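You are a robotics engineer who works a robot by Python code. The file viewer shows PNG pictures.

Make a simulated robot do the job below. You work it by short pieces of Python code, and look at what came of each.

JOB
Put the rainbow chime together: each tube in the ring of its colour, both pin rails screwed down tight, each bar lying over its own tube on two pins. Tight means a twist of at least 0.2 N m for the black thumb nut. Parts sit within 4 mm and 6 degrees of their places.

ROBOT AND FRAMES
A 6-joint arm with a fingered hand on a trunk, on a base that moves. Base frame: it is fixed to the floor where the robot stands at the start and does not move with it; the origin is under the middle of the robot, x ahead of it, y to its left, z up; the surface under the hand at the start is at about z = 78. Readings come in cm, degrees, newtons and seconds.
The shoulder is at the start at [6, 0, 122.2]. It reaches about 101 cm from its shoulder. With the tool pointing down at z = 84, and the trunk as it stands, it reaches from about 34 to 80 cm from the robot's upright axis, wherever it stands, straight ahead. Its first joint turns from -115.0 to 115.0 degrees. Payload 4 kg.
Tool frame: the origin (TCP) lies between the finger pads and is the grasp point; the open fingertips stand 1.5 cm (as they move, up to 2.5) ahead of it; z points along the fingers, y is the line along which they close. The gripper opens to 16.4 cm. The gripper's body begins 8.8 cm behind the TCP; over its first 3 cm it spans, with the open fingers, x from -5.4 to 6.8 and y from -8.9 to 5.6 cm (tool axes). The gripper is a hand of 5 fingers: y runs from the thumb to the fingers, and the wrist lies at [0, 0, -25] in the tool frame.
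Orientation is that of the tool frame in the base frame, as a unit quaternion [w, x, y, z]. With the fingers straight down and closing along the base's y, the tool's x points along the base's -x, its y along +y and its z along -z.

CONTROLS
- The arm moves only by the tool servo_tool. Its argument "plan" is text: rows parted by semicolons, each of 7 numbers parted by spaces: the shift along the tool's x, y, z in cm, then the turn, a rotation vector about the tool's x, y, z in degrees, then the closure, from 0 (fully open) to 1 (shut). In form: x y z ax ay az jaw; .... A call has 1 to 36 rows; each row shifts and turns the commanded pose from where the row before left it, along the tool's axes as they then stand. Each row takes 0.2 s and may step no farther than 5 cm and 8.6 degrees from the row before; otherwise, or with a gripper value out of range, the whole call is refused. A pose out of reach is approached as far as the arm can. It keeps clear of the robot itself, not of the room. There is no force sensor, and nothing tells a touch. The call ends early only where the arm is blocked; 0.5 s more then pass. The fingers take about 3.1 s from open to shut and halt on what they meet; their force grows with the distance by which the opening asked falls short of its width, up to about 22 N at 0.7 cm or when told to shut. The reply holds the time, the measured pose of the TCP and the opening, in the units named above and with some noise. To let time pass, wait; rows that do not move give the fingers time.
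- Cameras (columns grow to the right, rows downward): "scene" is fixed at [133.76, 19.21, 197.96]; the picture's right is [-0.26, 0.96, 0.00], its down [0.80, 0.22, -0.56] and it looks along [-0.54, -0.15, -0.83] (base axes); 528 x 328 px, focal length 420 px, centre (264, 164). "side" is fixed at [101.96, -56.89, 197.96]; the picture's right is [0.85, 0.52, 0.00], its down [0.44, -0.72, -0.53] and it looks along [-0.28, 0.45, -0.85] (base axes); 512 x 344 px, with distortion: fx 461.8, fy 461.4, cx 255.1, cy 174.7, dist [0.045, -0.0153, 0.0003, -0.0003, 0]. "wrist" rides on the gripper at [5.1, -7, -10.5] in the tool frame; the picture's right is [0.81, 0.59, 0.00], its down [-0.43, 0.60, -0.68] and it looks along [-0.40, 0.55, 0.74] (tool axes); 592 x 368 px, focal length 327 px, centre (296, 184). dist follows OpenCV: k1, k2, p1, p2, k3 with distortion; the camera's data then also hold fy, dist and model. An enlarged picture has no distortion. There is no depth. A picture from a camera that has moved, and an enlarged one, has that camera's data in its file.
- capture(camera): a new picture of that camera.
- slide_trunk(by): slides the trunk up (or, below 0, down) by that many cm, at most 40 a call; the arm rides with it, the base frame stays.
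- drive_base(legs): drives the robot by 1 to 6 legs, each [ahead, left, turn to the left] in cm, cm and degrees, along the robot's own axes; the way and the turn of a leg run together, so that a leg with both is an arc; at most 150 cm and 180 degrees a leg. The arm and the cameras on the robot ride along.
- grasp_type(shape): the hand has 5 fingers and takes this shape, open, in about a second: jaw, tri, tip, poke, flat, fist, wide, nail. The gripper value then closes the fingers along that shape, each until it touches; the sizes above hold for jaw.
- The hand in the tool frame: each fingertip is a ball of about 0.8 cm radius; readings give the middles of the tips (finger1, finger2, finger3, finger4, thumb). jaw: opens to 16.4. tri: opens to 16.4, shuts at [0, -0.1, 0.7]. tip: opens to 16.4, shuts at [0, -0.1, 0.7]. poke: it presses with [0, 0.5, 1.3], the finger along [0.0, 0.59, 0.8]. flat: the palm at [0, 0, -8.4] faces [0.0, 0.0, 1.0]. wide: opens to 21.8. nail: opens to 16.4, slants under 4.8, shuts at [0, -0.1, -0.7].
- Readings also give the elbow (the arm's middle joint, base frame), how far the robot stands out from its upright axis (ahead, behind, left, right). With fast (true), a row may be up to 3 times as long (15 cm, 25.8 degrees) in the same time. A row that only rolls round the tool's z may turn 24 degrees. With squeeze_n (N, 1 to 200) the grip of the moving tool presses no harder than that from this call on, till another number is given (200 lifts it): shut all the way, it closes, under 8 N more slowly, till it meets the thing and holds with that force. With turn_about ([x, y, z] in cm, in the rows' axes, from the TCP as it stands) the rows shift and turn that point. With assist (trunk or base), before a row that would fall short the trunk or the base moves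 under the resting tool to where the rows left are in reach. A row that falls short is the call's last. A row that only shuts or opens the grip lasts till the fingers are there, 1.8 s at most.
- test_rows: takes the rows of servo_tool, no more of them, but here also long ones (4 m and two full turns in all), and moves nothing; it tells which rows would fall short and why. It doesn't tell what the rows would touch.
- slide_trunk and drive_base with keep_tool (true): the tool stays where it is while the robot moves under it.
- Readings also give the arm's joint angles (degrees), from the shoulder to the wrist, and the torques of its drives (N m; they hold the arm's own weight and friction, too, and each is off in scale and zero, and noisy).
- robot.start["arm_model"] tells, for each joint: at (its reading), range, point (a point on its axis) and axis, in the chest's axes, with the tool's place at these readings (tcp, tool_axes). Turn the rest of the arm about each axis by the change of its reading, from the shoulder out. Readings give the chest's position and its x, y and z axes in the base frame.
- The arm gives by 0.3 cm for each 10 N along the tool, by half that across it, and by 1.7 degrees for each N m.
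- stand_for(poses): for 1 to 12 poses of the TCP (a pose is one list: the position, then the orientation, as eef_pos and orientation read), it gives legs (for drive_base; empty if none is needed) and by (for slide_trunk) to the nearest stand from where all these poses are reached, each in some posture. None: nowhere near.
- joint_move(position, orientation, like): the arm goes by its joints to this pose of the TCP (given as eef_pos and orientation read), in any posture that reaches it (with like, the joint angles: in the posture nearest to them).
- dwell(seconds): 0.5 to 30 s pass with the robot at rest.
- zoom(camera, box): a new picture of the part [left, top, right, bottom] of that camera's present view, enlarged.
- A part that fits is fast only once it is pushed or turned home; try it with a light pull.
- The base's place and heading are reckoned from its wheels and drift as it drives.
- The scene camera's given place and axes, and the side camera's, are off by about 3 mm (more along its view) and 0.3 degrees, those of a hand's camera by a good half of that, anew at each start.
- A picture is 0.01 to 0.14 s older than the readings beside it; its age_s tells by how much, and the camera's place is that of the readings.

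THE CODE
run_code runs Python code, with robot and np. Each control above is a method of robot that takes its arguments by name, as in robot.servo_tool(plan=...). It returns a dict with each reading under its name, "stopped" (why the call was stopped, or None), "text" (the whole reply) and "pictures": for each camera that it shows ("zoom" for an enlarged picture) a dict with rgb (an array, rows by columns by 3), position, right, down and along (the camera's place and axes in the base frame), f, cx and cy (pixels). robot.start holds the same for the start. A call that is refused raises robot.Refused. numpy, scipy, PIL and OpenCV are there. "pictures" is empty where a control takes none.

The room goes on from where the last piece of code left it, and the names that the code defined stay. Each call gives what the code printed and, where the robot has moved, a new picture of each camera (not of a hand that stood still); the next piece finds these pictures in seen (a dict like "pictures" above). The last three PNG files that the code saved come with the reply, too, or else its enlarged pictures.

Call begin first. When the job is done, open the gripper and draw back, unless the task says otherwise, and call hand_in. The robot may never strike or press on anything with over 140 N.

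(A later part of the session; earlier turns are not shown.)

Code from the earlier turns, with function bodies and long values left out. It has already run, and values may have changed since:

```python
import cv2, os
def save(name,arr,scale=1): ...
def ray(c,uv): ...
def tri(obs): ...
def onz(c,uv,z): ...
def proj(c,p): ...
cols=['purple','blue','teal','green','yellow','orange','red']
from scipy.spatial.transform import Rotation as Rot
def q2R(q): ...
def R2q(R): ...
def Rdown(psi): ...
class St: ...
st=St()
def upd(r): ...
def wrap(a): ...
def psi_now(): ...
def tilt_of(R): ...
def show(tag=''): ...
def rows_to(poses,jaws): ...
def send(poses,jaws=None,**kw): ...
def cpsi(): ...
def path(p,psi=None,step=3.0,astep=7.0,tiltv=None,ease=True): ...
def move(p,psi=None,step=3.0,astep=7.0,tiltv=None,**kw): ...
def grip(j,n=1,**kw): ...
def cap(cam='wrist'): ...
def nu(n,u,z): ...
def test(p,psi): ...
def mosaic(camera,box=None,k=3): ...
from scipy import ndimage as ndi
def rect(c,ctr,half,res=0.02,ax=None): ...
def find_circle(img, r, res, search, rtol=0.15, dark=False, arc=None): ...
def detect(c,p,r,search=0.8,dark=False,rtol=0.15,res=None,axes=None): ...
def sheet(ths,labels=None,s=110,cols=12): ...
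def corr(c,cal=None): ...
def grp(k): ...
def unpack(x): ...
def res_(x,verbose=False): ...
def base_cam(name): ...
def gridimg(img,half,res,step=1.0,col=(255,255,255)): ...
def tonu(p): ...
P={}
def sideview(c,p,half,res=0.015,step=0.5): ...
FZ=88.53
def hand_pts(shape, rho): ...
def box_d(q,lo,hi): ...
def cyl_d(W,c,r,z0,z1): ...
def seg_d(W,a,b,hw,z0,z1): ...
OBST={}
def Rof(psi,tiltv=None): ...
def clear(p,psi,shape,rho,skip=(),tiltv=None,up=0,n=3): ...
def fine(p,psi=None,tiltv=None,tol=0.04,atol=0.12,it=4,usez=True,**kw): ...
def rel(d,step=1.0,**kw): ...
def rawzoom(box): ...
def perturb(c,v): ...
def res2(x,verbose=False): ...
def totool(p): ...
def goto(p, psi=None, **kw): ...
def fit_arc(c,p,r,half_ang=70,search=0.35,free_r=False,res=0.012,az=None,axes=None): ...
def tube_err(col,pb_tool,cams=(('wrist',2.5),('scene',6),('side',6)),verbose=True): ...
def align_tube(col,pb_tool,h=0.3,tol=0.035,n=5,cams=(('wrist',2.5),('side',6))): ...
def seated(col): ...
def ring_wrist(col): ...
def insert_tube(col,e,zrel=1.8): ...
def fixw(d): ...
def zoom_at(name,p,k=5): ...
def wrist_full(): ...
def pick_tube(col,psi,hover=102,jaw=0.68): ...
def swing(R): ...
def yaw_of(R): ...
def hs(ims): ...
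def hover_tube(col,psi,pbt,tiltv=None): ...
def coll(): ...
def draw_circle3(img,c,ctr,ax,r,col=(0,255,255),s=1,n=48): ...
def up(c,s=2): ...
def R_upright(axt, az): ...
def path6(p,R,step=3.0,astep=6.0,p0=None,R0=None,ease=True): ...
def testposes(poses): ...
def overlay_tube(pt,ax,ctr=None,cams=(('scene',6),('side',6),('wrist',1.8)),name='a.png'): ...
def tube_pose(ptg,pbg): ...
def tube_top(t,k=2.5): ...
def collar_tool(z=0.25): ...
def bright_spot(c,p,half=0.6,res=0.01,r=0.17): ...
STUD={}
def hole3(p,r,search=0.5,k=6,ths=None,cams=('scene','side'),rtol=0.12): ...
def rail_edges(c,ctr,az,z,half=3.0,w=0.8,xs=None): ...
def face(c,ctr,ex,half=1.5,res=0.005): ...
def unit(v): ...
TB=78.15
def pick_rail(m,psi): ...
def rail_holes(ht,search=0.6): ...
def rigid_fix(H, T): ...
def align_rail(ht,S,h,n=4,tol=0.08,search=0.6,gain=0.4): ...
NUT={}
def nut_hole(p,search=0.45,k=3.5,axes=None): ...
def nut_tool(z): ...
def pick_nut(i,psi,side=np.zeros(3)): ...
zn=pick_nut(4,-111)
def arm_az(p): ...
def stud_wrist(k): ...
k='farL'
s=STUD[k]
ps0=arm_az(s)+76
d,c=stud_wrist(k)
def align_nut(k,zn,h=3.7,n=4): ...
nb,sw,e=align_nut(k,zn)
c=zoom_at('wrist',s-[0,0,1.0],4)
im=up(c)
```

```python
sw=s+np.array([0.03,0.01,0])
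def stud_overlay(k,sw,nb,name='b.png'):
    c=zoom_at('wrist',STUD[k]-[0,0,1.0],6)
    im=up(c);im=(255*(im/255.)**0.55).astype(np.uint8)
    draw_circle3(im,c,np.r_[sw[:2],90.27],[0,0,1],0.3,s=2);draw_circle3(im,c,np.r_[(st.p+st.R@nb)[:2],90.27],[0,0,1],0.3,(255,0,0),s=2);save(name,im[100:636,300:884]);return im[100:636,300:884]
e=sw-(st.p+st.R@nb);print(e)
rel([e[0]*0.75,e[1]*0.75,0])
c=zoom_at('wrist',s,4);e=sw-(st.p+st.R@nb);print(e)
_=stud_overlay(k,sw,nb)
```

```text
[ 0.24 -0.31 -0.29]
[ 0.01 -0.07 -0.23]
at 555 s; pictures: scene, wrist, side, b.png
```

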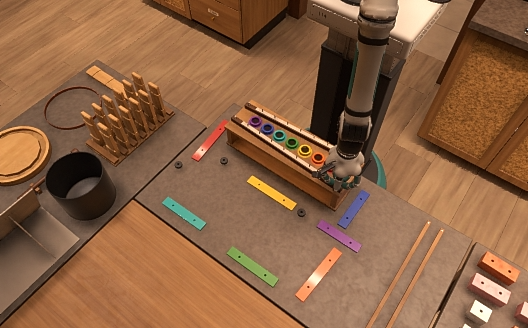

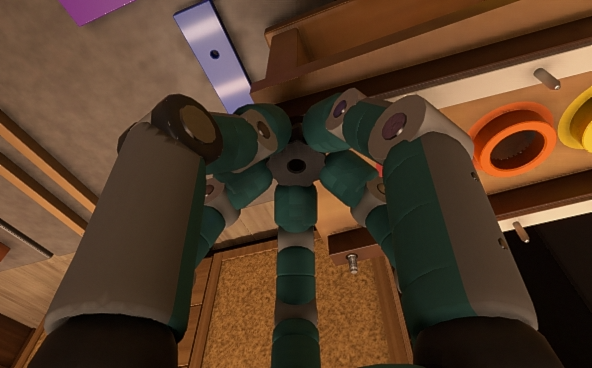

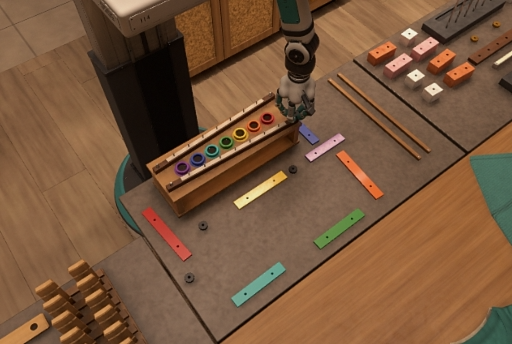

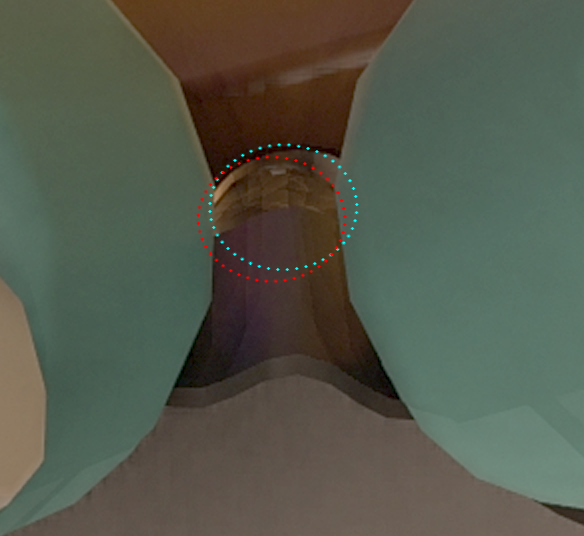

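```python
def nstat(tag=''):
    nt=nut_tool(zn);print(tag,'cmdz %.2f'%st.cp[2],'nutbottom-tip %.2f'%(st.p[2]-zn-1.4-s[2]),'xy',(st.p-sw)[:2],'psi %.1f/%.1f'%(psi_now(),cpsi()),nt,st.r['joint torques'],st.r['gripper_width'])
    return nt
nstat()
rel([0.0,-0.03,-0.15]);nstat()
for i in range(4):
    rel([0,0,-0.15]);nstat()
```

```text
cmdz 93.16 nutbottom-tip 0.23 xy [0.   0.07] psi 84.2/84.5 (array([0.  , 0.01, 0.25]), 0.417, 1.0) [0.03, -14.4, 0.22, -4.62, -0.09, 0.11, -0.02] 2.22
 cmdz 93.01 nutbottom-tip 0.14 xy [ 0.04 -0.09] psi 84.2/84.5 (array([-0.03,  0.  ,  0.25]), 0.417, 1.0) [0.1, -14.63, 0.28, -4.43, 0.08, -0.09, -0.1] 2.24
 cmdz 92.86 nutbottom-tip -0.09 xy [0.08 0.03] psi 84.2/84.5 (array([-0.03,  0.  ,  0.25]), 0.417, 1.0) [-0.25, -14.8, 0.15, -4.35, -0.01, -0.11, -0.05] 2.24
 cmdz 92.71 nutbottom-tip -0.15 xy [-0.05  0.01] psi 84.2/84.5 (array([-0.03,  0.01,  0.25]), 0.417, 1.0) [-0.33, -14.57, 0.25, -4.38, 0.04, -0.06, -0.03] 2.24
 cmdz 92.56 nutbottom-tip -0.32 xy [0.02 0.06] psi 84.2/84.5 (array([-0.03,  0.01,  0.25]), 0.417, 1.0) [-0.32, -14.86, 0.21, -4.4, -0.02, -0.06, -0.08] 2.24
 cmdz 92.41 nutbottom-tip -0.55 xy [-0.06  0.09] psi 84.2/84.5 (array([-0.03,  0.01,  0.25]), 0.417, 1.0) [-0.44, -14.72, 0.03, -4.05, 0.05, -0.08, -0.04] 2.24
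at 558 s; pictures: scene, wrist, side, 909_zoom.png, 911_zoom.png, 913_zoom.png
```

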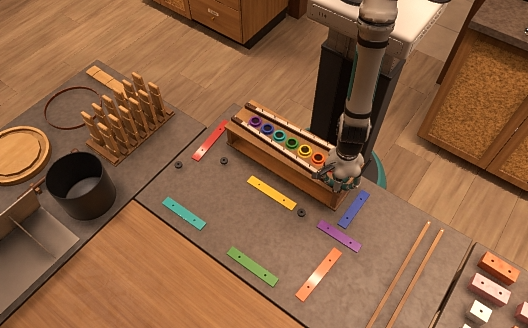

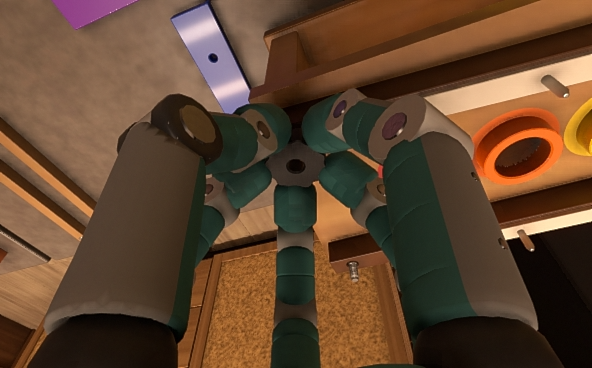

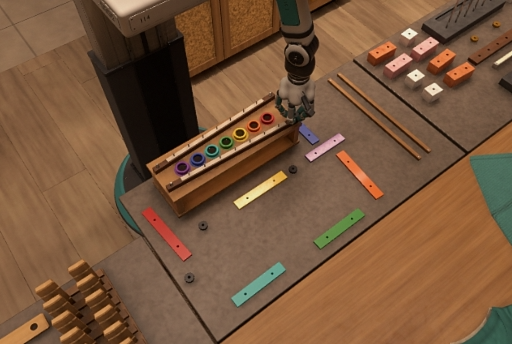

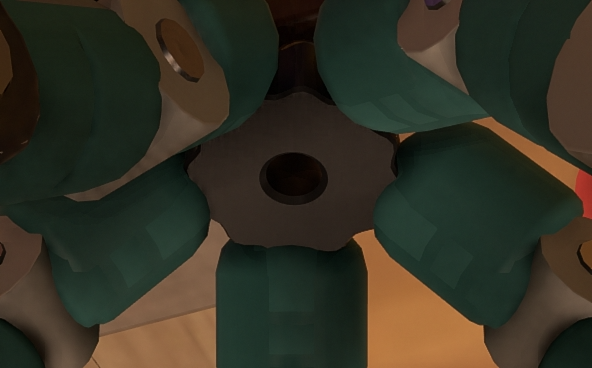

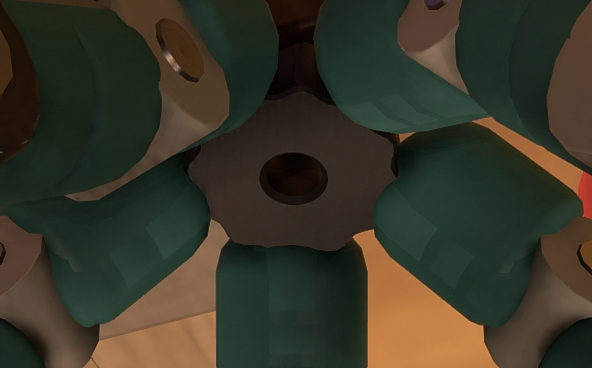

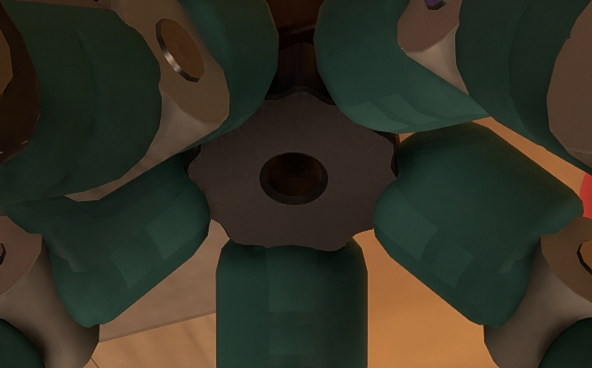

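```python
n0=nut_tool(zn)[0];tq0=np.array(st.r['joint torques'])
for i in range(5):
    rel([0,0,-0.12]);nt=nstat()
    if np.linalg.norm(nt[0]-n0)>0.06 or st.r['joint torques'][1]-tq0[1]>1.5: break
```

```text
cmdz 92.29 nutbottom-tip -0.64 xy [-0.04 -0.03] psi 84.2/84.5 (array([0.  , 0.02, 0.25]), 0.417, 1.0) [0.28, -14.53, 0.09, -4.33, 0.1, 0.02, -0.08] 2.24
 cmdz 92.17 nutbottom-tip -0.78 xy [0.06 0.01] psi 84.2/84.5 (array([0.  , 0.03, 0.25]), 0.416, 1.0) [-0.29, -14.96, 0.22, -3.98, 0.0, -0.07, -0.04] 2.24
 cmdz 92.05 nutbottom-tip -0.84 xy [-0.06  0.04] psi 84.2/84.5 (array([0.  , 0.03, 0.25]), 0.417, 1.0) [-0.41, -14.7, -0.05, -4.81, -0.04, -0.07, 0.04] 2.24
 cmdz 91.93 nutbottom-tip -0.98 xy [0.01 0.01] psi 84.2/84.5 (array([-0.  ,  0.01,  0.25]), 0.416, 1.0) [0.59, -15.77, 0.05, -5.05, -0.12, -0.24, -0.05] 2.24
 cmdz 91.81 nutbottom-tip -1.01 xy [ 0.02 -0.  ] psi 84.2/84.5 (array([-0.  ,  0.03,  0.25]), 0.417, 1.0) [-0.37, -14.39, 0.09, -5.05, -0.21, -0.42, -0.02] 2.26
at 561 s; pictures: scene, wrist, side, 921_zoom.png, 923_zoom.png, 925_zoom.png
```

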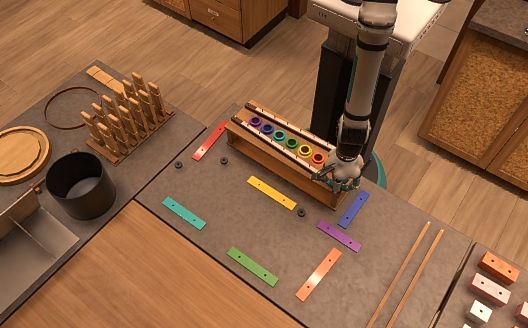

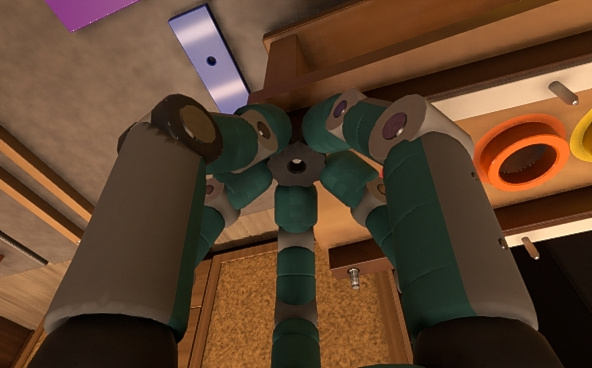

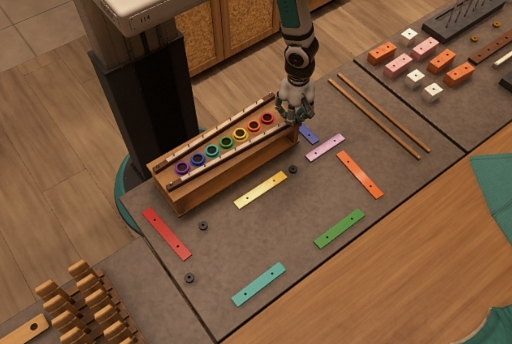

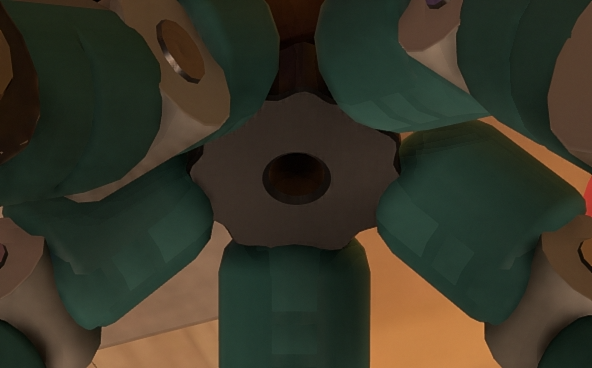

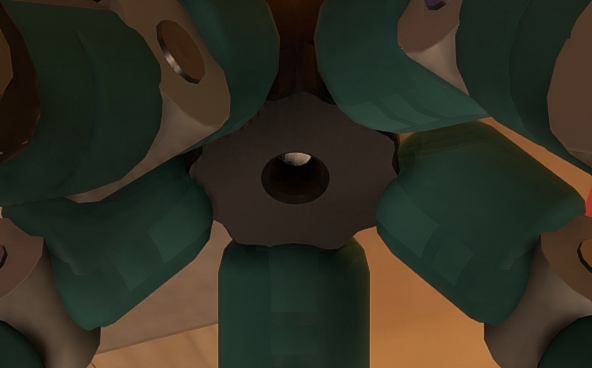

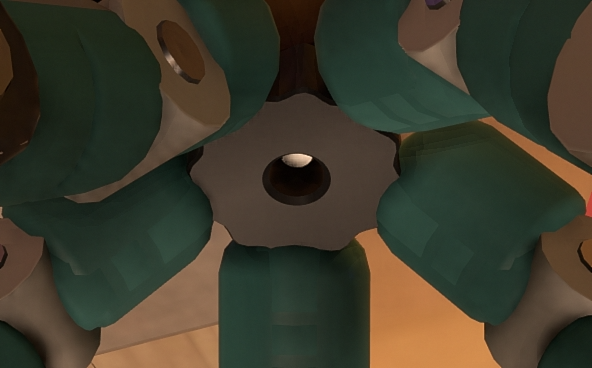

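```python
def stud_depth():
    d,c=st.last
    ax_=st.R[:,2];ctr=d['p'];v=ctr-c['position'];vh=v-ax_*(v@ax_);rad=unit(vh);lat=np.cross(ax_,rad)
    img=rect(c,ctr,0.7,0.005,(lat,rad)).astype(np.float32).mean(-1);n=img.shape[0];c0=(n-1)/2
    prof=img[:,int(c0-16):int(c0+16)].mean(1);y=(c0-np.arange(n))*0.005
    m=(np.abs(y)<0.3);g=np.gradient(ndi.gaussian_filter1d(prof,2))
    i=np.argmax(np.where(m,g,-1e9))
    return round(float((0.2-y[i])/(np.linalg.norm(vh)/(v@ax_))),2),round(float(g[i]),1)
def roll(da,dz=0,astep=15,**kw):
    n=max(1,int(np.ceil(abs(da)/astep)))
    poses=[(st.cp+[0,0,dz*(i+1)/n],st.cR@Rot.from_euler('z',-da*(i+1)/n,degrees=True).as_matrix()) for i in range(n)]
    return send(poses,**kw)
print(stud_depth())
rel([0,0,-0.1]);nstat();print(stud_depth())
ims=[st.last[1]['rgb'][84:284,196:396]]
for i in range(4):
    roll(-30,astep=8);nstat();print(stud_depth());ims.append(st.last[1]['rgb'][84:284,196:396])
    if abs(st.r['joint torques'][6])>0.3: break
save('a.png',(255*(hs(ims)/255.)**0.6),1.5)
```

```text
(0.48, 12.0)
 cmdz 91.71 nutbottom-tip -1.00 xy [ 0.04 -0.01] psi 84.2/84.5 (array([-0.01,  0.06,  0.25]), 0.418, 1.0) [-0.53, -13.65, 0.18, -4.64, -0.09, -0.54, 0.01] 2.27
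(0.48, 8.5)
 cmdz 91.71 nutbottom-tip -1.02 xy [-0.01  0.03] psi 54.5/54.5 (array([-0.02,  0.06,  0.25]), 0.421, 1.0) [-0.84, -13.29, -0.07, -3.95, -0.02, -0.1, -0.05] 2.29
(0.47, 7.7)
 cmdz 91.71 nutbottom-tip -1.02 xy [ 0.01 -0.04] psi 24.5/24.5 (array([-0.01,  0.05,  0.25]), 0.42, 1.0) [-0.73, -13.49, 0.42, -4.69, 0.1, -0.4, 0.0] 2.29
(0.46, 10.7)
 cmdz 91.71 nutbottom-tip -0.97 xy [-0.06  0.  ] psi -5.5/-5.5 (array([-0.02,  0.05,  0.25]), 0.421, 0.99) [-0.5, -13.41, 0.13, -3.15, -0.03, -0.05, -0.06] 2.29
(0.46, 6.8)
 cmdz 91.71 nutbottom-tip -1.05 xy [0.07 0.04] psi -35.5/-35.5 (array([-0.04,  0.05,  0.25]), 0.423, 1.0) [-0.57, -13.75, -0.03, -4.54, -0.05, -0.55, -0.04] 2.3
(0.44, 9.4)
at 566 s; pictures: scene, wrist, side, a.png
```

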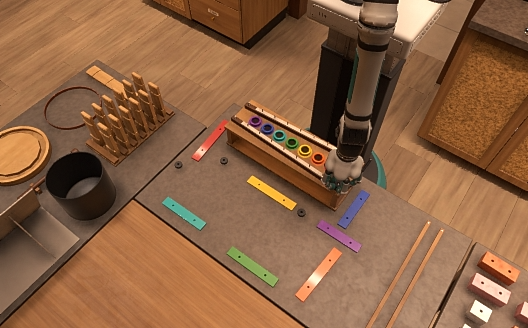

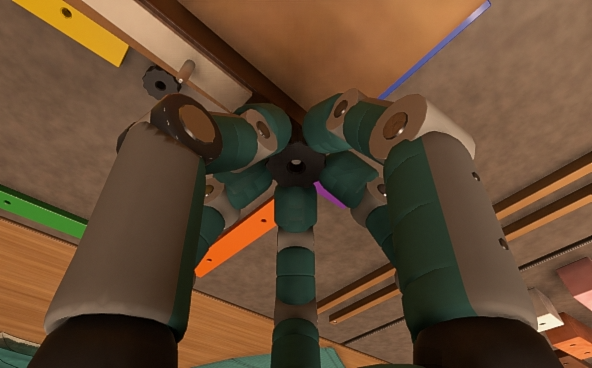

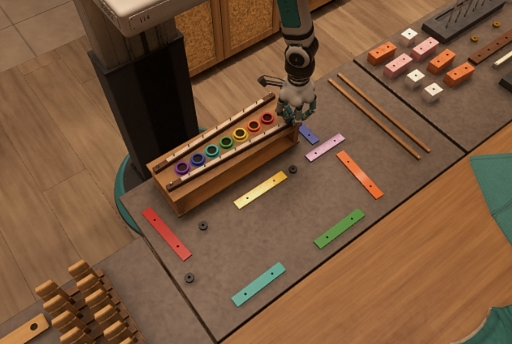

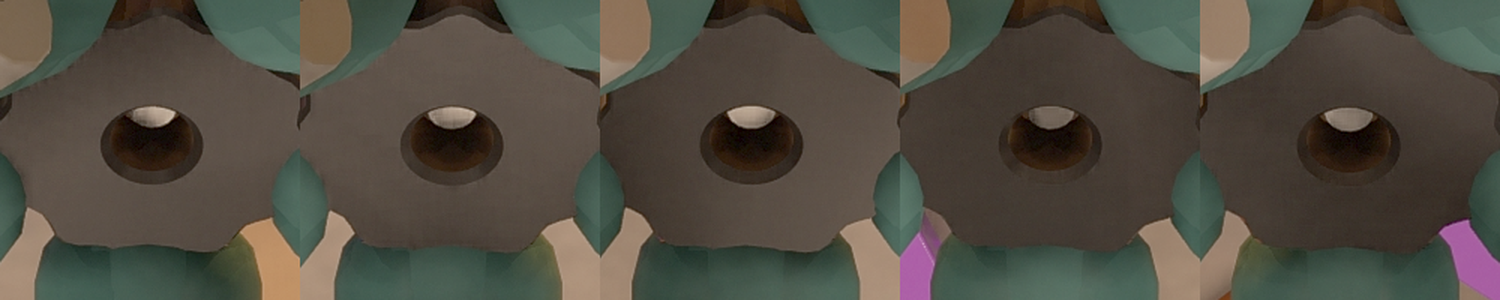

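```python
def lobe_phase():
    d,c=st.last
    img=rect(c,d['p'],1.5,0.01,(st.R[:,0],-st.R[:,1]));return img
def nline():
    nt=nut_tool(zn);dp=stud_depth();print('psi %.1f/%.1f z %.2f'%(psi_now(),cpsi(),st.p[2]),'xy',(st.p-sw)[:2],nt[0][:2],'depth',dp,'tq',st.r['joint torques'],'w',st.r['gripper_width']);return dp[0]
def stroke(end,stepa=55,lim=0.15):
    while cpsi()-end>3:
        da=-min(stepa,cpsi()-end);roll(da,dz=da/360*0.1,astep=11);dp=nline()
        if abs(st.r['joint torques'][6]+0.04)>lim: return True
    return False
def rewind(start,sq=8,jaw=0.8):
    grip(jaw)
    roll(start-cpsi(),astep=22)
    c=zoom_at('wrist',st.p,3.5);p=np.r_[sw[:2],st.p[2]-zn];d=detect(c,p,0.41,0.4,True,0.1,res=0.006);e=d['p']-st.p
    print('regrip offset',e[:2],round(d['q'],2))
    if d['q']>0.6 and np.linalg.norm(e[:2])>0.1: rel([e[0]*0.6,e[1]*0.6,0])
    grip(1.0,squeeze_n=sq);grip(1.0);nline()
azk=arm_az(s)
tight=stroke(azk-256)
print(st.q)
if not tight:
    rewind(azk+76)
    tight=stroke(azk-256)
print(tight)
```

```text
psi -90.4/-90.5 z 92.08 xy [0.1  0.02] [-0.05  0.03] depth (0.43, 13.6) tq [-0.86, -14.28, 0.02, -4.72, 0.09, -0.18, -0.17] w 2.25
psi -145.6/-145.5 z 92.13 xy [0.05 0.01] [-0.05  0.02] depth (0.42, 12.0) tq [-0.02, -14.32, 0.04, -5.22, 0.07, -0.38, -0.09] w 2.2
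psi -200.9/-200.5 z 92.10 xy [0.05 0.06] [-0.04  0.05] depth (0.4, 13.4) tq [-0.49, -14.03, 0.15, -5.14, 0.13, -0.36, 0.01] w 2.18
psi -248.0/-247.6 z 92.10 xy [0.07 0.01] [-0.05  0.06] depth (0.39, 11.4) tq [-0.67, -14.2, 0.35, -5.07, 0.01, -0.25, -0.05] w 2.18
[-29.5  51.3   0.  113.3   0.5  15.4 165.7]
regrip offset [-0.09  0.11] 1.0
psi 84.5/84.4 z 91.95 xy [-0.11  0.08] [-0.04  0.07] depth (0.39, 15.6) tq [-0.54, -14.77, 0.39, -4.96, 0.07, -0.16, -0.01] w 2.13
psi 29.4/29.4 z 91.96 xy [-0.04  0.14] [-0.07  0.06] depth (0.38, 14.4) tq [-0.24, -14.34, 0.04, -3.42, 0.11, 0.36, -0.03] w 2.17
psi -26.0/-25.6 z 91.99 xy [0.02 0.11] [-0.02 -0.03] depth (0.23, 7.9) tq [-0.64, -14.9, 0.17, -2.76, 0.2, 0.55, -0.16] w 2.02
psi -81.1/-80.6 z 91.93 xy [-0.    0.06] [-0.11  0.07] depth (0.35, 17.8) tq [-1.92, -15.2, 0.1, -2.47, 0.01, 0.74, 0.09] w 2.07
psi -136.0/-135.6 z 91.95 xy [-0.05  0.12] [-0.06  0.01] depth (0.2, 13.0) tq [-1.85, -14.28, 0.23, -4.39, 0.27, 0.14, 0.03] w 2.1
psi -191.0/-190.6 z 91.98 xy [-0.01  0.08] [-0.01  0.05] depth (0.22, 11.1) tq [-2.2, -15.29, 0.05, -4.55, 0.33, -0.02, -0.18] w 2.13
psi -245.9/-245.6 z 91.96 xy [-0.11  0.13] [-0.    0.05] depth (0.31, 12.1) tq [-2.03, -15.75, 0.32, -4.2, 0.26, -0.05, -0.13] w 2.13
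False
at 587 s; pictures: scene, wrist, side, 960_zoom.png, 962_zoom.png, 964_zoom.png
```

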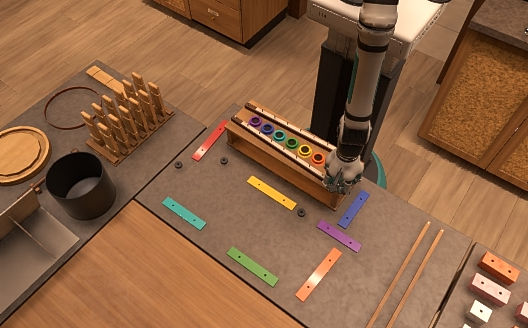

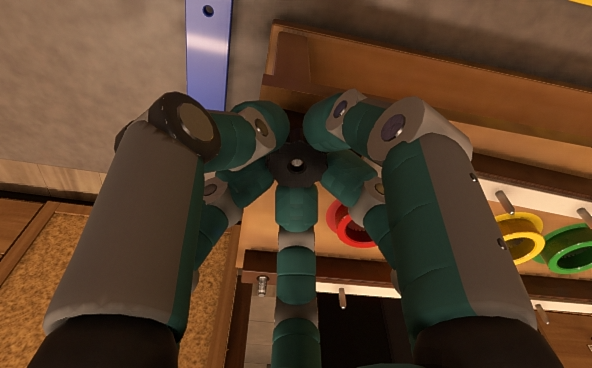

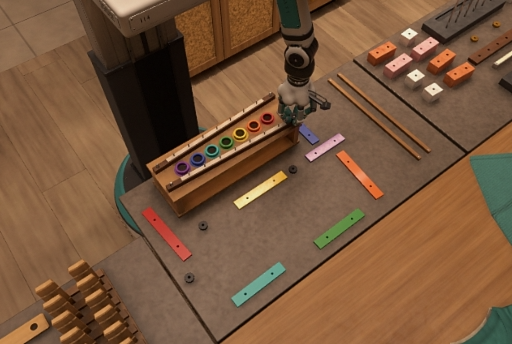

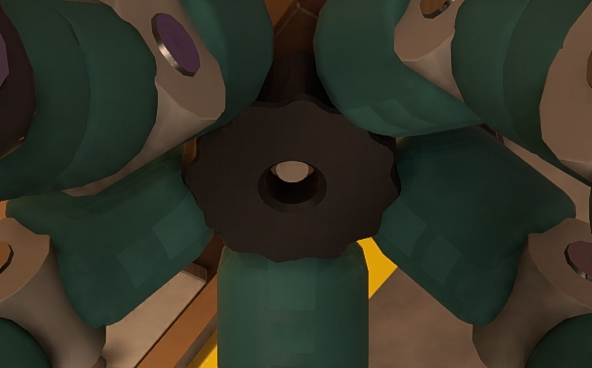

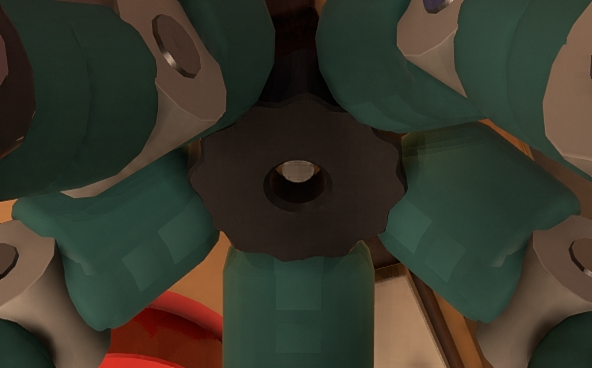

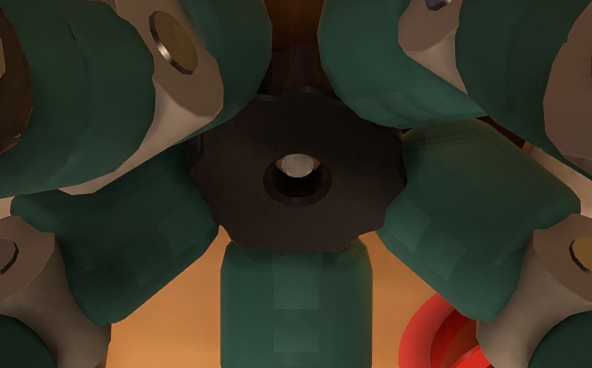

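```python
def rewind(start,sq=8,jaw=0.8,shift=None):
    grip(jaw)
    if shift is not None: rel(shift)
    roll(start-cpsi(),astep=22)
    grip(1.0,squeeze_n=sq);grip(1.0);nline()
def stroke(end,stepa=55,lim=0.16,dzr=0.05):
    ims=[];res=False
    while cpsi()-end>3:
        da=-min(stepa,cpsi()-end);roll(da,dz=da/360*dzr,astep=9);dp=nline();ims.append((255*(lobe_phase()/255.)**0.55).astype(np.uint8))
        if abs(st.r['joint torques'][6]+0.04)>lim: res=True;break
    save('a.png',sheet(ims,None,200,8))
    return res
rewind(azk+76,14,shift=[0.05,-0.08,0.03])
tight=stroke(azk-256,42);print(tight)
```

```text
psi 84.2/84.4 z 91.99 xy [0.1  0.01] [-0.1   0.13] depth (0.3, 16.9) tq [-0.41, -14.5, 0.41, -3.45, 0.16, 0.34, -0.07] w 2.09
psi 42.1/42.4 z 92.01 xy [-0.01  0.05] [-0.08  0.12] depth (0.29, 14.6) tq [-1.17, -14.47, 0.12, -4.37, 0.14, 0.2, -0.09] w 2.1
psi 0.5/0.4 z 92.01 xy [-0.05 -0.07] [-0.01  0.04] depth (0.15, 7.3) tq [-1.1, -15.78, 0.3, -5.94, 0.27, -0.33, -0.12] w 2.12
psi -41.6/-41.6 z 91.99 xy [-0.12 -0.08] [-0.08  0.11] depth (0.27, 11.2) tq [-0.54, -15.94, 0.36, -5.88, 0.06, -0.3, -0.09] w 2.12
psi -83.7/-83.6 z 91.99 xy [-0.11  0.08] [-0.08  0.11] depth (0.26, 18.0) tq [1.25, -15.99, 0.2, -6.17, -0.33, -0.35, -0.06] w 2.07
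psi -125.7/-125.6 z 91.93 xy [-0.02  0.09] [-0.01 -0.01] depth (0.11, 9.0) tq [1.01, -16.14, 0.04, -5.81, -0.11, -0.29, -0.13] w 2.1
psi -167.7/-167.6 z 91.99 xy [0.08 0.01] [-0.02  0.  ] depth (0.1, 10.6) tq [1.39, -15.8, 0.22, -4.56, -0.27, 0.11, -0.13] w 2.11
psi -209.7/-209.6 z 91.99 xy [ 0.11 -0.02] [-0.08  0.1 ] depth (0.22, 15.6) tq [1.35, -15.54, -0.09, -4.22, -0.21, 0.38, -0.01] w 2.11
psi -247.8/-247.6 z 91.92 xy [ 0.04 -0.03] [-0.07  0.11] depth (0.21, 12.2) tq [-0.59, -14.83, 0.26, -3.18, -0.01, 0.64, -0.08] w 2.11
False
at 604 s; pictures: scene, wrist, side, a.png
```

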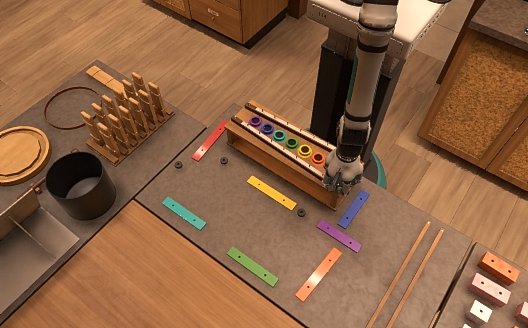

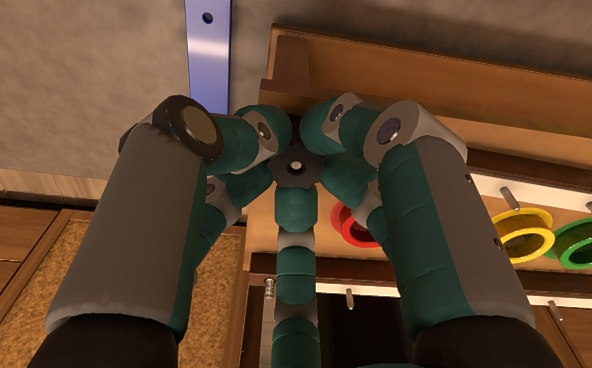

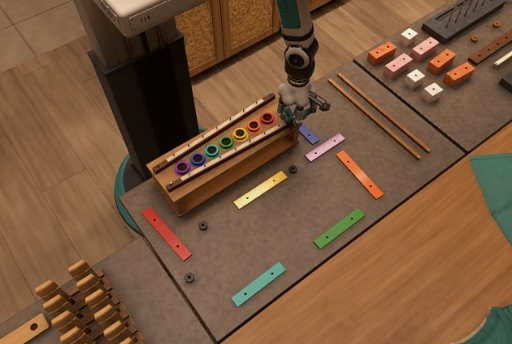

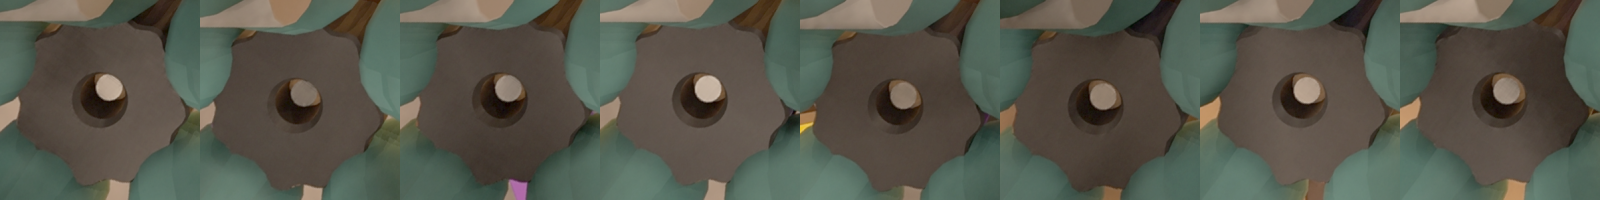

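```python
rewind(azk+76,22)
tight=stroke(azk+76-200,15,lim=0.25,dzr=0.0);print(tight)
```

```text
psi 84.3/84.4 z 91.96 xy [ 0.1  -0.04] [-0.02  0.08] depth (0.21, 19.5) tq [-0.3, -14.66, 0.21, -2.73, 0.08, 0.5, -0.07] w 2.02
psi 69.4/69.4 z 91.97 xy [0.06 0.02] [-0.01  0.08] depth (0.21, 19.0) tq [-1.02, -15.13, 0.31, -2.67, -0.04, 0.62, -0.1] w 1.99
psi 54.4/54.4 z 91.92 xy [ 0.06 -0.09] [-0.02  0.09] depth (0.2, 18.8) tq [-0.7, -13.71, 0.09, -1.64, 0.05, 0.76, -0.13] w 1.99
psi 39.4/39.4 z 91.94 xy [ 0.01 -0.07] [-0.01  0.09] depth (0.2, 18.4) tq [-0.47, -15.05, 0.38, -3.8, 0.11, 0.46, -0.01] w 1.99
psi 24.4/24.4 z 91.95 xy [ 0.01 -0.  ] [-0.02  0.08] depth (0.19, 18.0) tq [-1.87, -15.21, 0.14, -2.77, 0.2, 0.6, 0.02] w 1.99
psi 9.2/9.4 z 91.91 xy [ 0.04 -0.19] [0.07 0.02] depth (0.07, 9.3) tq [-1.25, -15.49, 0.17, -5.1, 0.1, 0.13, 0.04] w 1.99
psi -5.5/-5.6 z 91.91 xy [ 0.11 -0.14] [0.09 0.  ] depth (0.06, 7.1) tq [-1.84, -15.5, 0.1, -5.38, 0.29, -0.05, -0.08] w 1.99
psi -20.6/-20.6 z 91.93 xy [-0.03 -0.11] [ 0.08 -0.  ] depth (0.05, 8.6) tq [-0.33, -15.73, 0.11, -5.36, 0.2, -0.25, 0.05] w 1.99
psi -35.4/-35.6 z 91.90 xy [-0.04 -0.11] [ 0.08 -0.02] depth (0.04, 9.2) tq [-0.65, -15.96, 0.2, -5.96, 0.18, -0.4, 0.08] w 1.99
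psi -50.6/-50.6 z 92.00 xy [ 0.01 -0.1 ] [0.01 0.08] depth (0.18, 9.2) tq [-0.54, -16.33, 0.19, -5.79, 0.2, -0.58, 0.15] w 1.99
psi -65.5/-65.6 z 91.89 xy [-0.01 -0.06] [0.02 0.06] depth (0.18, 16.2) tq [-0.6, -16.31, 0.24, -6.97, 0.24, -0.62, 0.14] w 1.99
psi -80.5/-80.6 z 91.91 xy [ 0.   -0.13] [0.06 0.03] depth (0.18, 18.0) tq [-0.94, -17.09, 0.35, -5.21, 0.4, -0.28, 0.21] w 1.99
psi -95.1/-95.6 z 91.98 xy [ 0.06 -0.09] [0.03 0.01] depth (0.18, 13.4) tq [-1.83, -16.14, 0.23, -5.76, 0.47, -0.31, 0.21] w 1.98
psi -110.4/-110.6 z 91.92 xy [ 0.01 -0.09] [ 0.1 -0.1] depth (0.04, 10.3) tq [-0.97, -15.77, 0.12, -5.6, 0.68, -0.39, 0.23] w 1.98
True
at 621 s; pictures: scene, wrist, side, a.png
```

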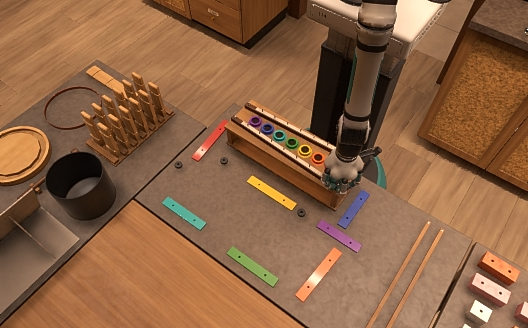

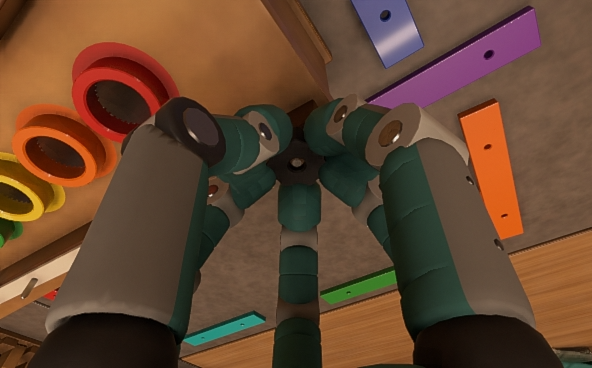

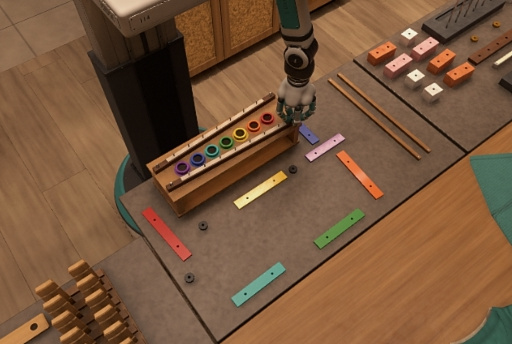

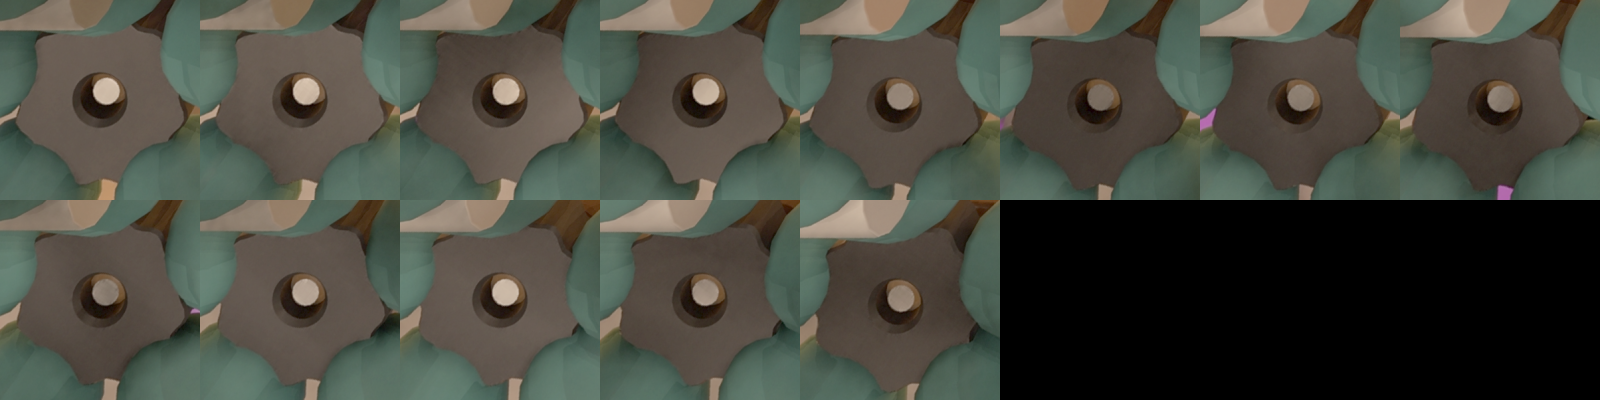

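```python
def tq7(n=6):
    v=[]
    for i in range(n):
        upd(robot.dwell(seconds=0.5));v.append(st.r['joint torques'][6])
    return round(float(np.mean(v)),3),v
print(tq7())
ims=[]
for i in range(3):
    roll(-12,astep=6);nut_tool(zn);ims.append((255*(lobe_phase()/255.)**0.55).astype(np.uint8));t7=tq7(4);print(t7,st.r['fingertips'])
    if t7[0]>0.3: break
save('a.png',sheet(ims,None,300,8))
```

```text
(0.312, [0.26, 0.31, 0.33, 0.35, 0.41, 0.21])
(0.195, [0.08, 0.18, 0.22, 0.3]) [[0.89, -0.73, 0.37], [0.62, 1.64, 0.44], [-1.13, 1.55, 0.62], [-0.82, -1.34, 0.3], [-0.03, -1.1, 0.36]]
(0.403, [0.38, 0.45, 0.39, 0.39]) [[0.86, -0.63, 0.38], [0.58, 1.44, 0.41], [-1.18, 1.45, 0.67], [-0.63, -1.27, 0.3], [-0.03, -1.1, 0.36]]
at 630 s; pictures: scene, wrist, side, a.png
```

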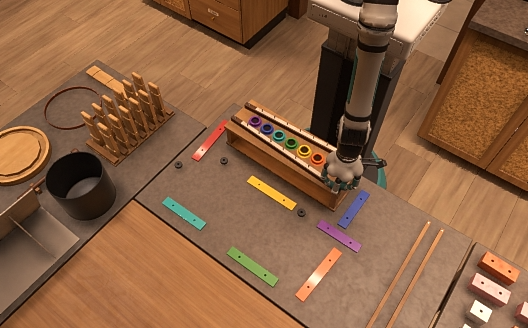

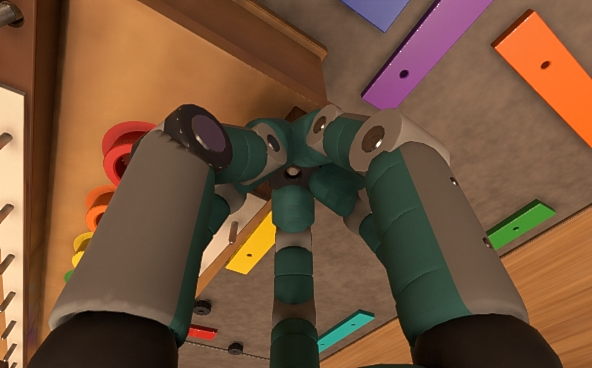

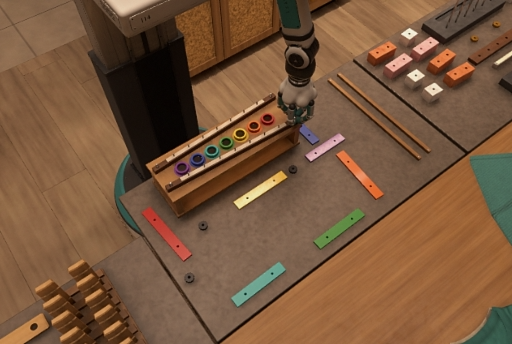

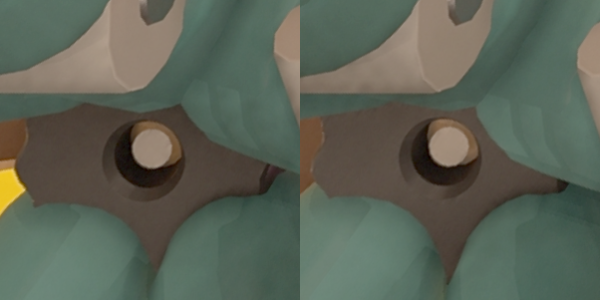

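```python
print(st.r['joint torques'],st.p,st.cp)
grip(0.79);print(tq7(),st.r['joint torques'],st.p,st.r['fingertips'])
print(nut_tool(st.p[2]-91.73),stud_depth())
c=st.last[1];save('a.png',(255*(c['rgb']/255.)**0.6))
ims=[zoom_at(nm,STUD['nearR'],6) for nm in('scene','side')]
print(tri([(c,bright_spot(c,STUD['nearR'])['uv']) for c in ims])[0]-STUD['nearR'])
```

```text
[3.14, -13.84, 0.27, -0.44, -0.2, 1.39, 0.39] [66.21 23.66 91.97] [66.21 23.62 91.54]
(-0.043, [-0.03, -0.03, -0.02, -0.05, -0.07, -0.06]) [-0.14, -14.83, 0.07, -4.14, 0.01, 0.01, -0.06] [66.16 23.45 91.99] [[2.34, -0.75, 0.78], [1.38, 2.08, 0.65], [-1.55, 2.12, 0.76], [-2.39, -0.79, 0.71], [-0.03, -2.54, 0.64]]
(array([0.03, 0.21, 0.26]), 0.386, 0.65) (0.04, 11.5)
[-0.06 -0.05 -0.  ]
at 635 s; pictures: scene, wrist, side, a.png
```

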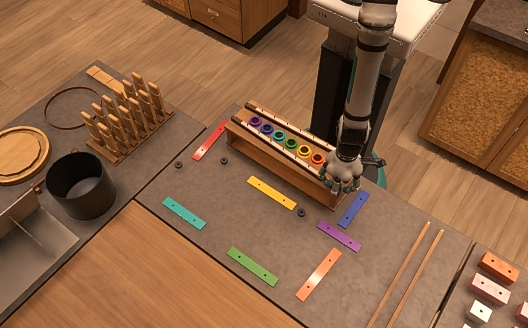

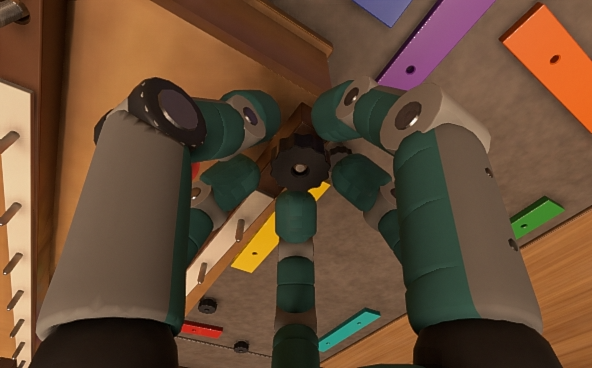

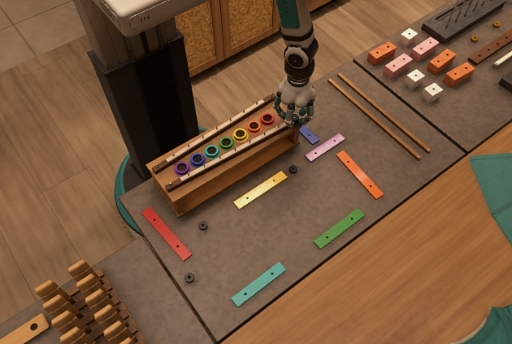

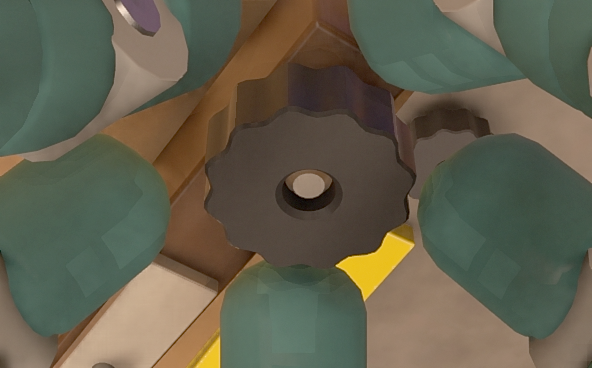

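```python
def nut_phase(p):
    c=zoom_at('wrist',p,3.5);d=detect(c,p,0.41,0.45,True,0.1,res=0.006)
    # refine centre and phase on the outline
    res=0.008;img=rect(c,d['p'],1.6,res);f=cv2.GaussianBlur(np.log(img.astype(np.float32)+10),(0,0),1.2);c0=(img.shape[0]-1)/2
    gx=cv2.Sobel(f,cv2.CV_32F,1,0);gy=cv2.Sobel(f,cv2.CV_32F,0,1);G=np.sqrt(np.sqrt((gx**2+gy**2).sum(-1)))
    th=np.radians(np.arange(0,360,2.))
    def sc(v):
        r=1.22+0.05*np.cos(12*(th-np.radians(v[2])))
        return -ndi.map_coordinates(G,[c0-(v[1]+r*np.sin(th))/res,c0+(v[0]+r*np.cos(th))/res],order=1).mean()
    best=min(((sc((x,y,a)),x,y,a) for x in np.arange(-0.12,0.13,0.02) for y in np.arange(-0.12,0.13,0.02) for a in np.arange(0,30,1.5)))
    _,x,y,a=best;t=(255*(img/255.)**0.55).astype(np.uint8)
    r=1.22+0.05*np.cos(12*(th-np.radians(a)))
    for X,Y in zip(c0+(x+r*np.cos(th))/res,c0-(y+r*np.sin(th))/res): cv2.circle(t,(int(X),int(Y)),1,(0,255,255),-1)
    return a,d['p']+[x,y,0],t
pn=np.r_[sw[:2],91.73]
a0,pc,t0_=nut_phase(pn);e=pc-st.p;print(a0,e)
rel([e[0]*0.7,e[1]*0.7,91.85-st.p[2]])
a0,pc,t0_=nut_phase(pn);e=pc-st.p;print(a0,e)
ths=[t0_]
grip(1.0,squeeze_n=14);grip(1.0);print(st.r['fingertips'],st.r['joint torques'],st.p)
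for i in range(3):
    roll(-6,astep=6);print(cpsi(),psi_now(),st.r['joint torques'][6],tq7(2))
print(st.r['fingertips'],st.r['joint torques'])
grip(0.79);a1,pc,t1=nut_phase(pn);ths.append(t1);print(a1,'turned',(a0-a1+5)%30-5)
save('a.png',hs(ths))
```

```text
21.0 [ 0.23 -0.26 -0.28]
21.0 [ 0.14 -0.06 -0.15]
[[1.72, -0.43, 0.62], [1.19, 1.52, 0.59], [-1.0, 1.47, 0.65], [-1.62, -0.59, 0.61], [0.08, -1.69, 0.41]] [-0.02, -15.42, 0.25, -3.57, 0.0, 0.25, 0.03] [66.18 23.29 91.91]
-140.57192331395476 -140.48420006131556 0.04 (0.12, [0.09, 0.15])
-146.57192331395476 -146.39290396122044 0.17 (0.23, [0.23, 0.23])
-152.57192331395476 -152.09435336221367 0.41 (0.415, [0.43, 0.4])
[[1.67, -0.61, 0.63], [1.11, 1.52, 0.58], [-0.9, 1.69, 0.63], [-1.7, -0.49, 0.68], [-0.03, -1.72, 0.48]] [-1.4, -14.13, 0.01, -2.13, 0.72, 0.75, 0.4]
18.0 turned 3.0
at 644 s; pictures: scene, wrist, side, a.png
```

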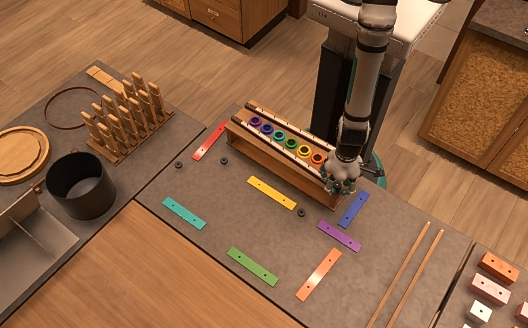

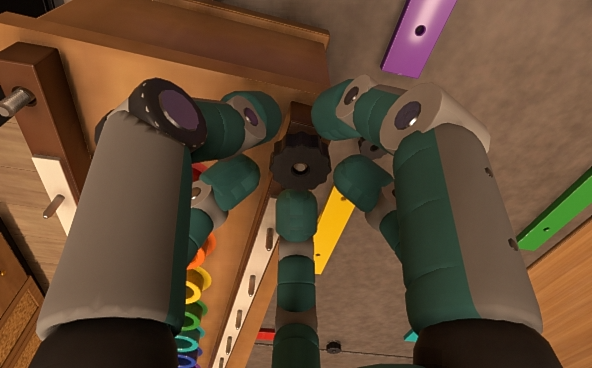

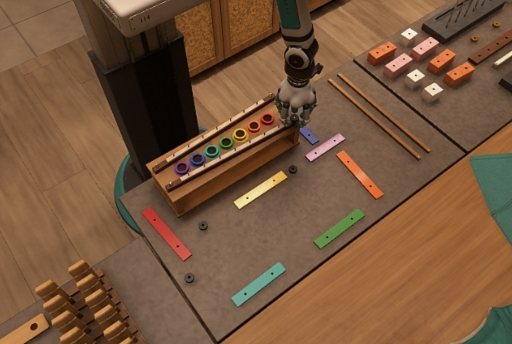

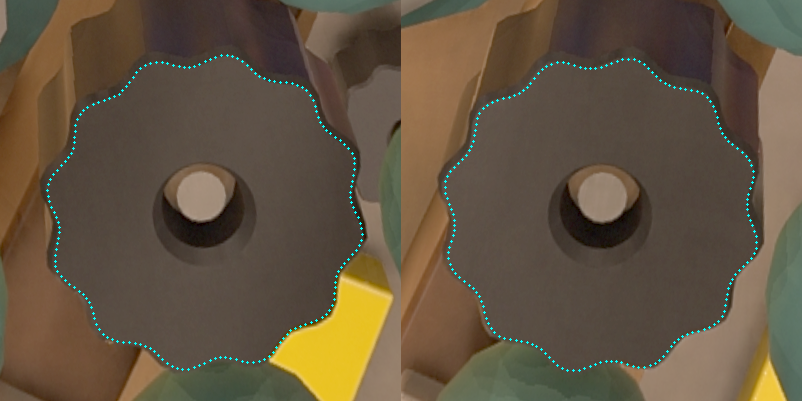

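```python
rel([0,0,3],step=0.8);move(np.r_[st.cp[:2],99],step=2)
move(nu(64,40,100),-147,astep=8)
def meas_stud(k):
    ob=[]
    for nm in('scene','side'):
        c=zoom_at(nm,STUD[k],6);ob.append((c,bright_spot(c,STUD[k],0.45)['uv']))
    return tri(ob)
for k in('nearR','farR','nearL'):
    q,e=meas_stud(k);print(k,q-STUD[k],round(e,3))
for c in cols:
    a,b=P['b_%s0'%c],P['b_%s1'%c];m=(a+b)/2
    OBST['b_'+c]=lambda W,a=m+(a-m)*1.81,b=m+(b-m)*1.81:seg_d(W,a,b,1.5,TB,TB+0.8)
OBST['plate']=lambda W:box_d(tonu(W),[39.4,3.05,TB],[54.65,47.9,79.3])
OBST['nfarL']=lambda W:cyl_d(W,STUD['farL'],1.3,FZ,91.75)
for i in(3,2,1):
    res=sorted([(clear(np.r_[NUT[i][:2],TB+1.65],ps,'jaw',2.45,('nut%d'%i,),up=12,n=2),ps) for ps in range(-260,50,3)],reverse=True)
    print(i,res[:4])
```

```text
nearR [-0.06 -0.05  0.  ] 0.01
farR [-0.09 -0.11 -0.  ] 0.004
nearL [ 0.3  -0.19  0.01] 0.003
3 [([(0.22, 'b_yellow', 'th2'), (0.36, 'top', 'f20')], 13), ([(0.22, 'b_yellow', 'f22'), (0.36, 'top', 'f40')], -203), ([(0.16, 'b_yellow', 'f32'), (0.26, 'top', 'f40')], -200), ([(0.16, 'b_yellow', 'f12'), (0.26, 'top', 'f20')], 16)]
2 [([(2.48, 'b_red', 'th2'), (8.4, 'b_teal', 'f11')], -161), ([(2.48, 'b_red', 'f42'), (8.4, 'b_teal', 'th1')], -233), ([(2.48, 'b_red', 'f22'), (8.4, 'b_teal', 'f31')], -17), ([(2.48, 'b_red', 'f12'), (7.13, 'top', 'cam')], -89)]
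1 [([(0.24, 'top', 'th0'), (0.95, 'endR', 'f40')], -146), ([(0.24, 'top', 'f40'), (0.95, 'endR', 'f30')], -218), ([(0.24, 'top', 'f20'), (0.95, 'endR', 'f10')], -2), ([(0.22, 'top', 'f40'), (0.77, 'endR', 'f40')], -149)]
at 648 s; pictures: scene, wrist, side, 1074_zoom.png, 1075_zoom.png, 1076_zoom.png
```

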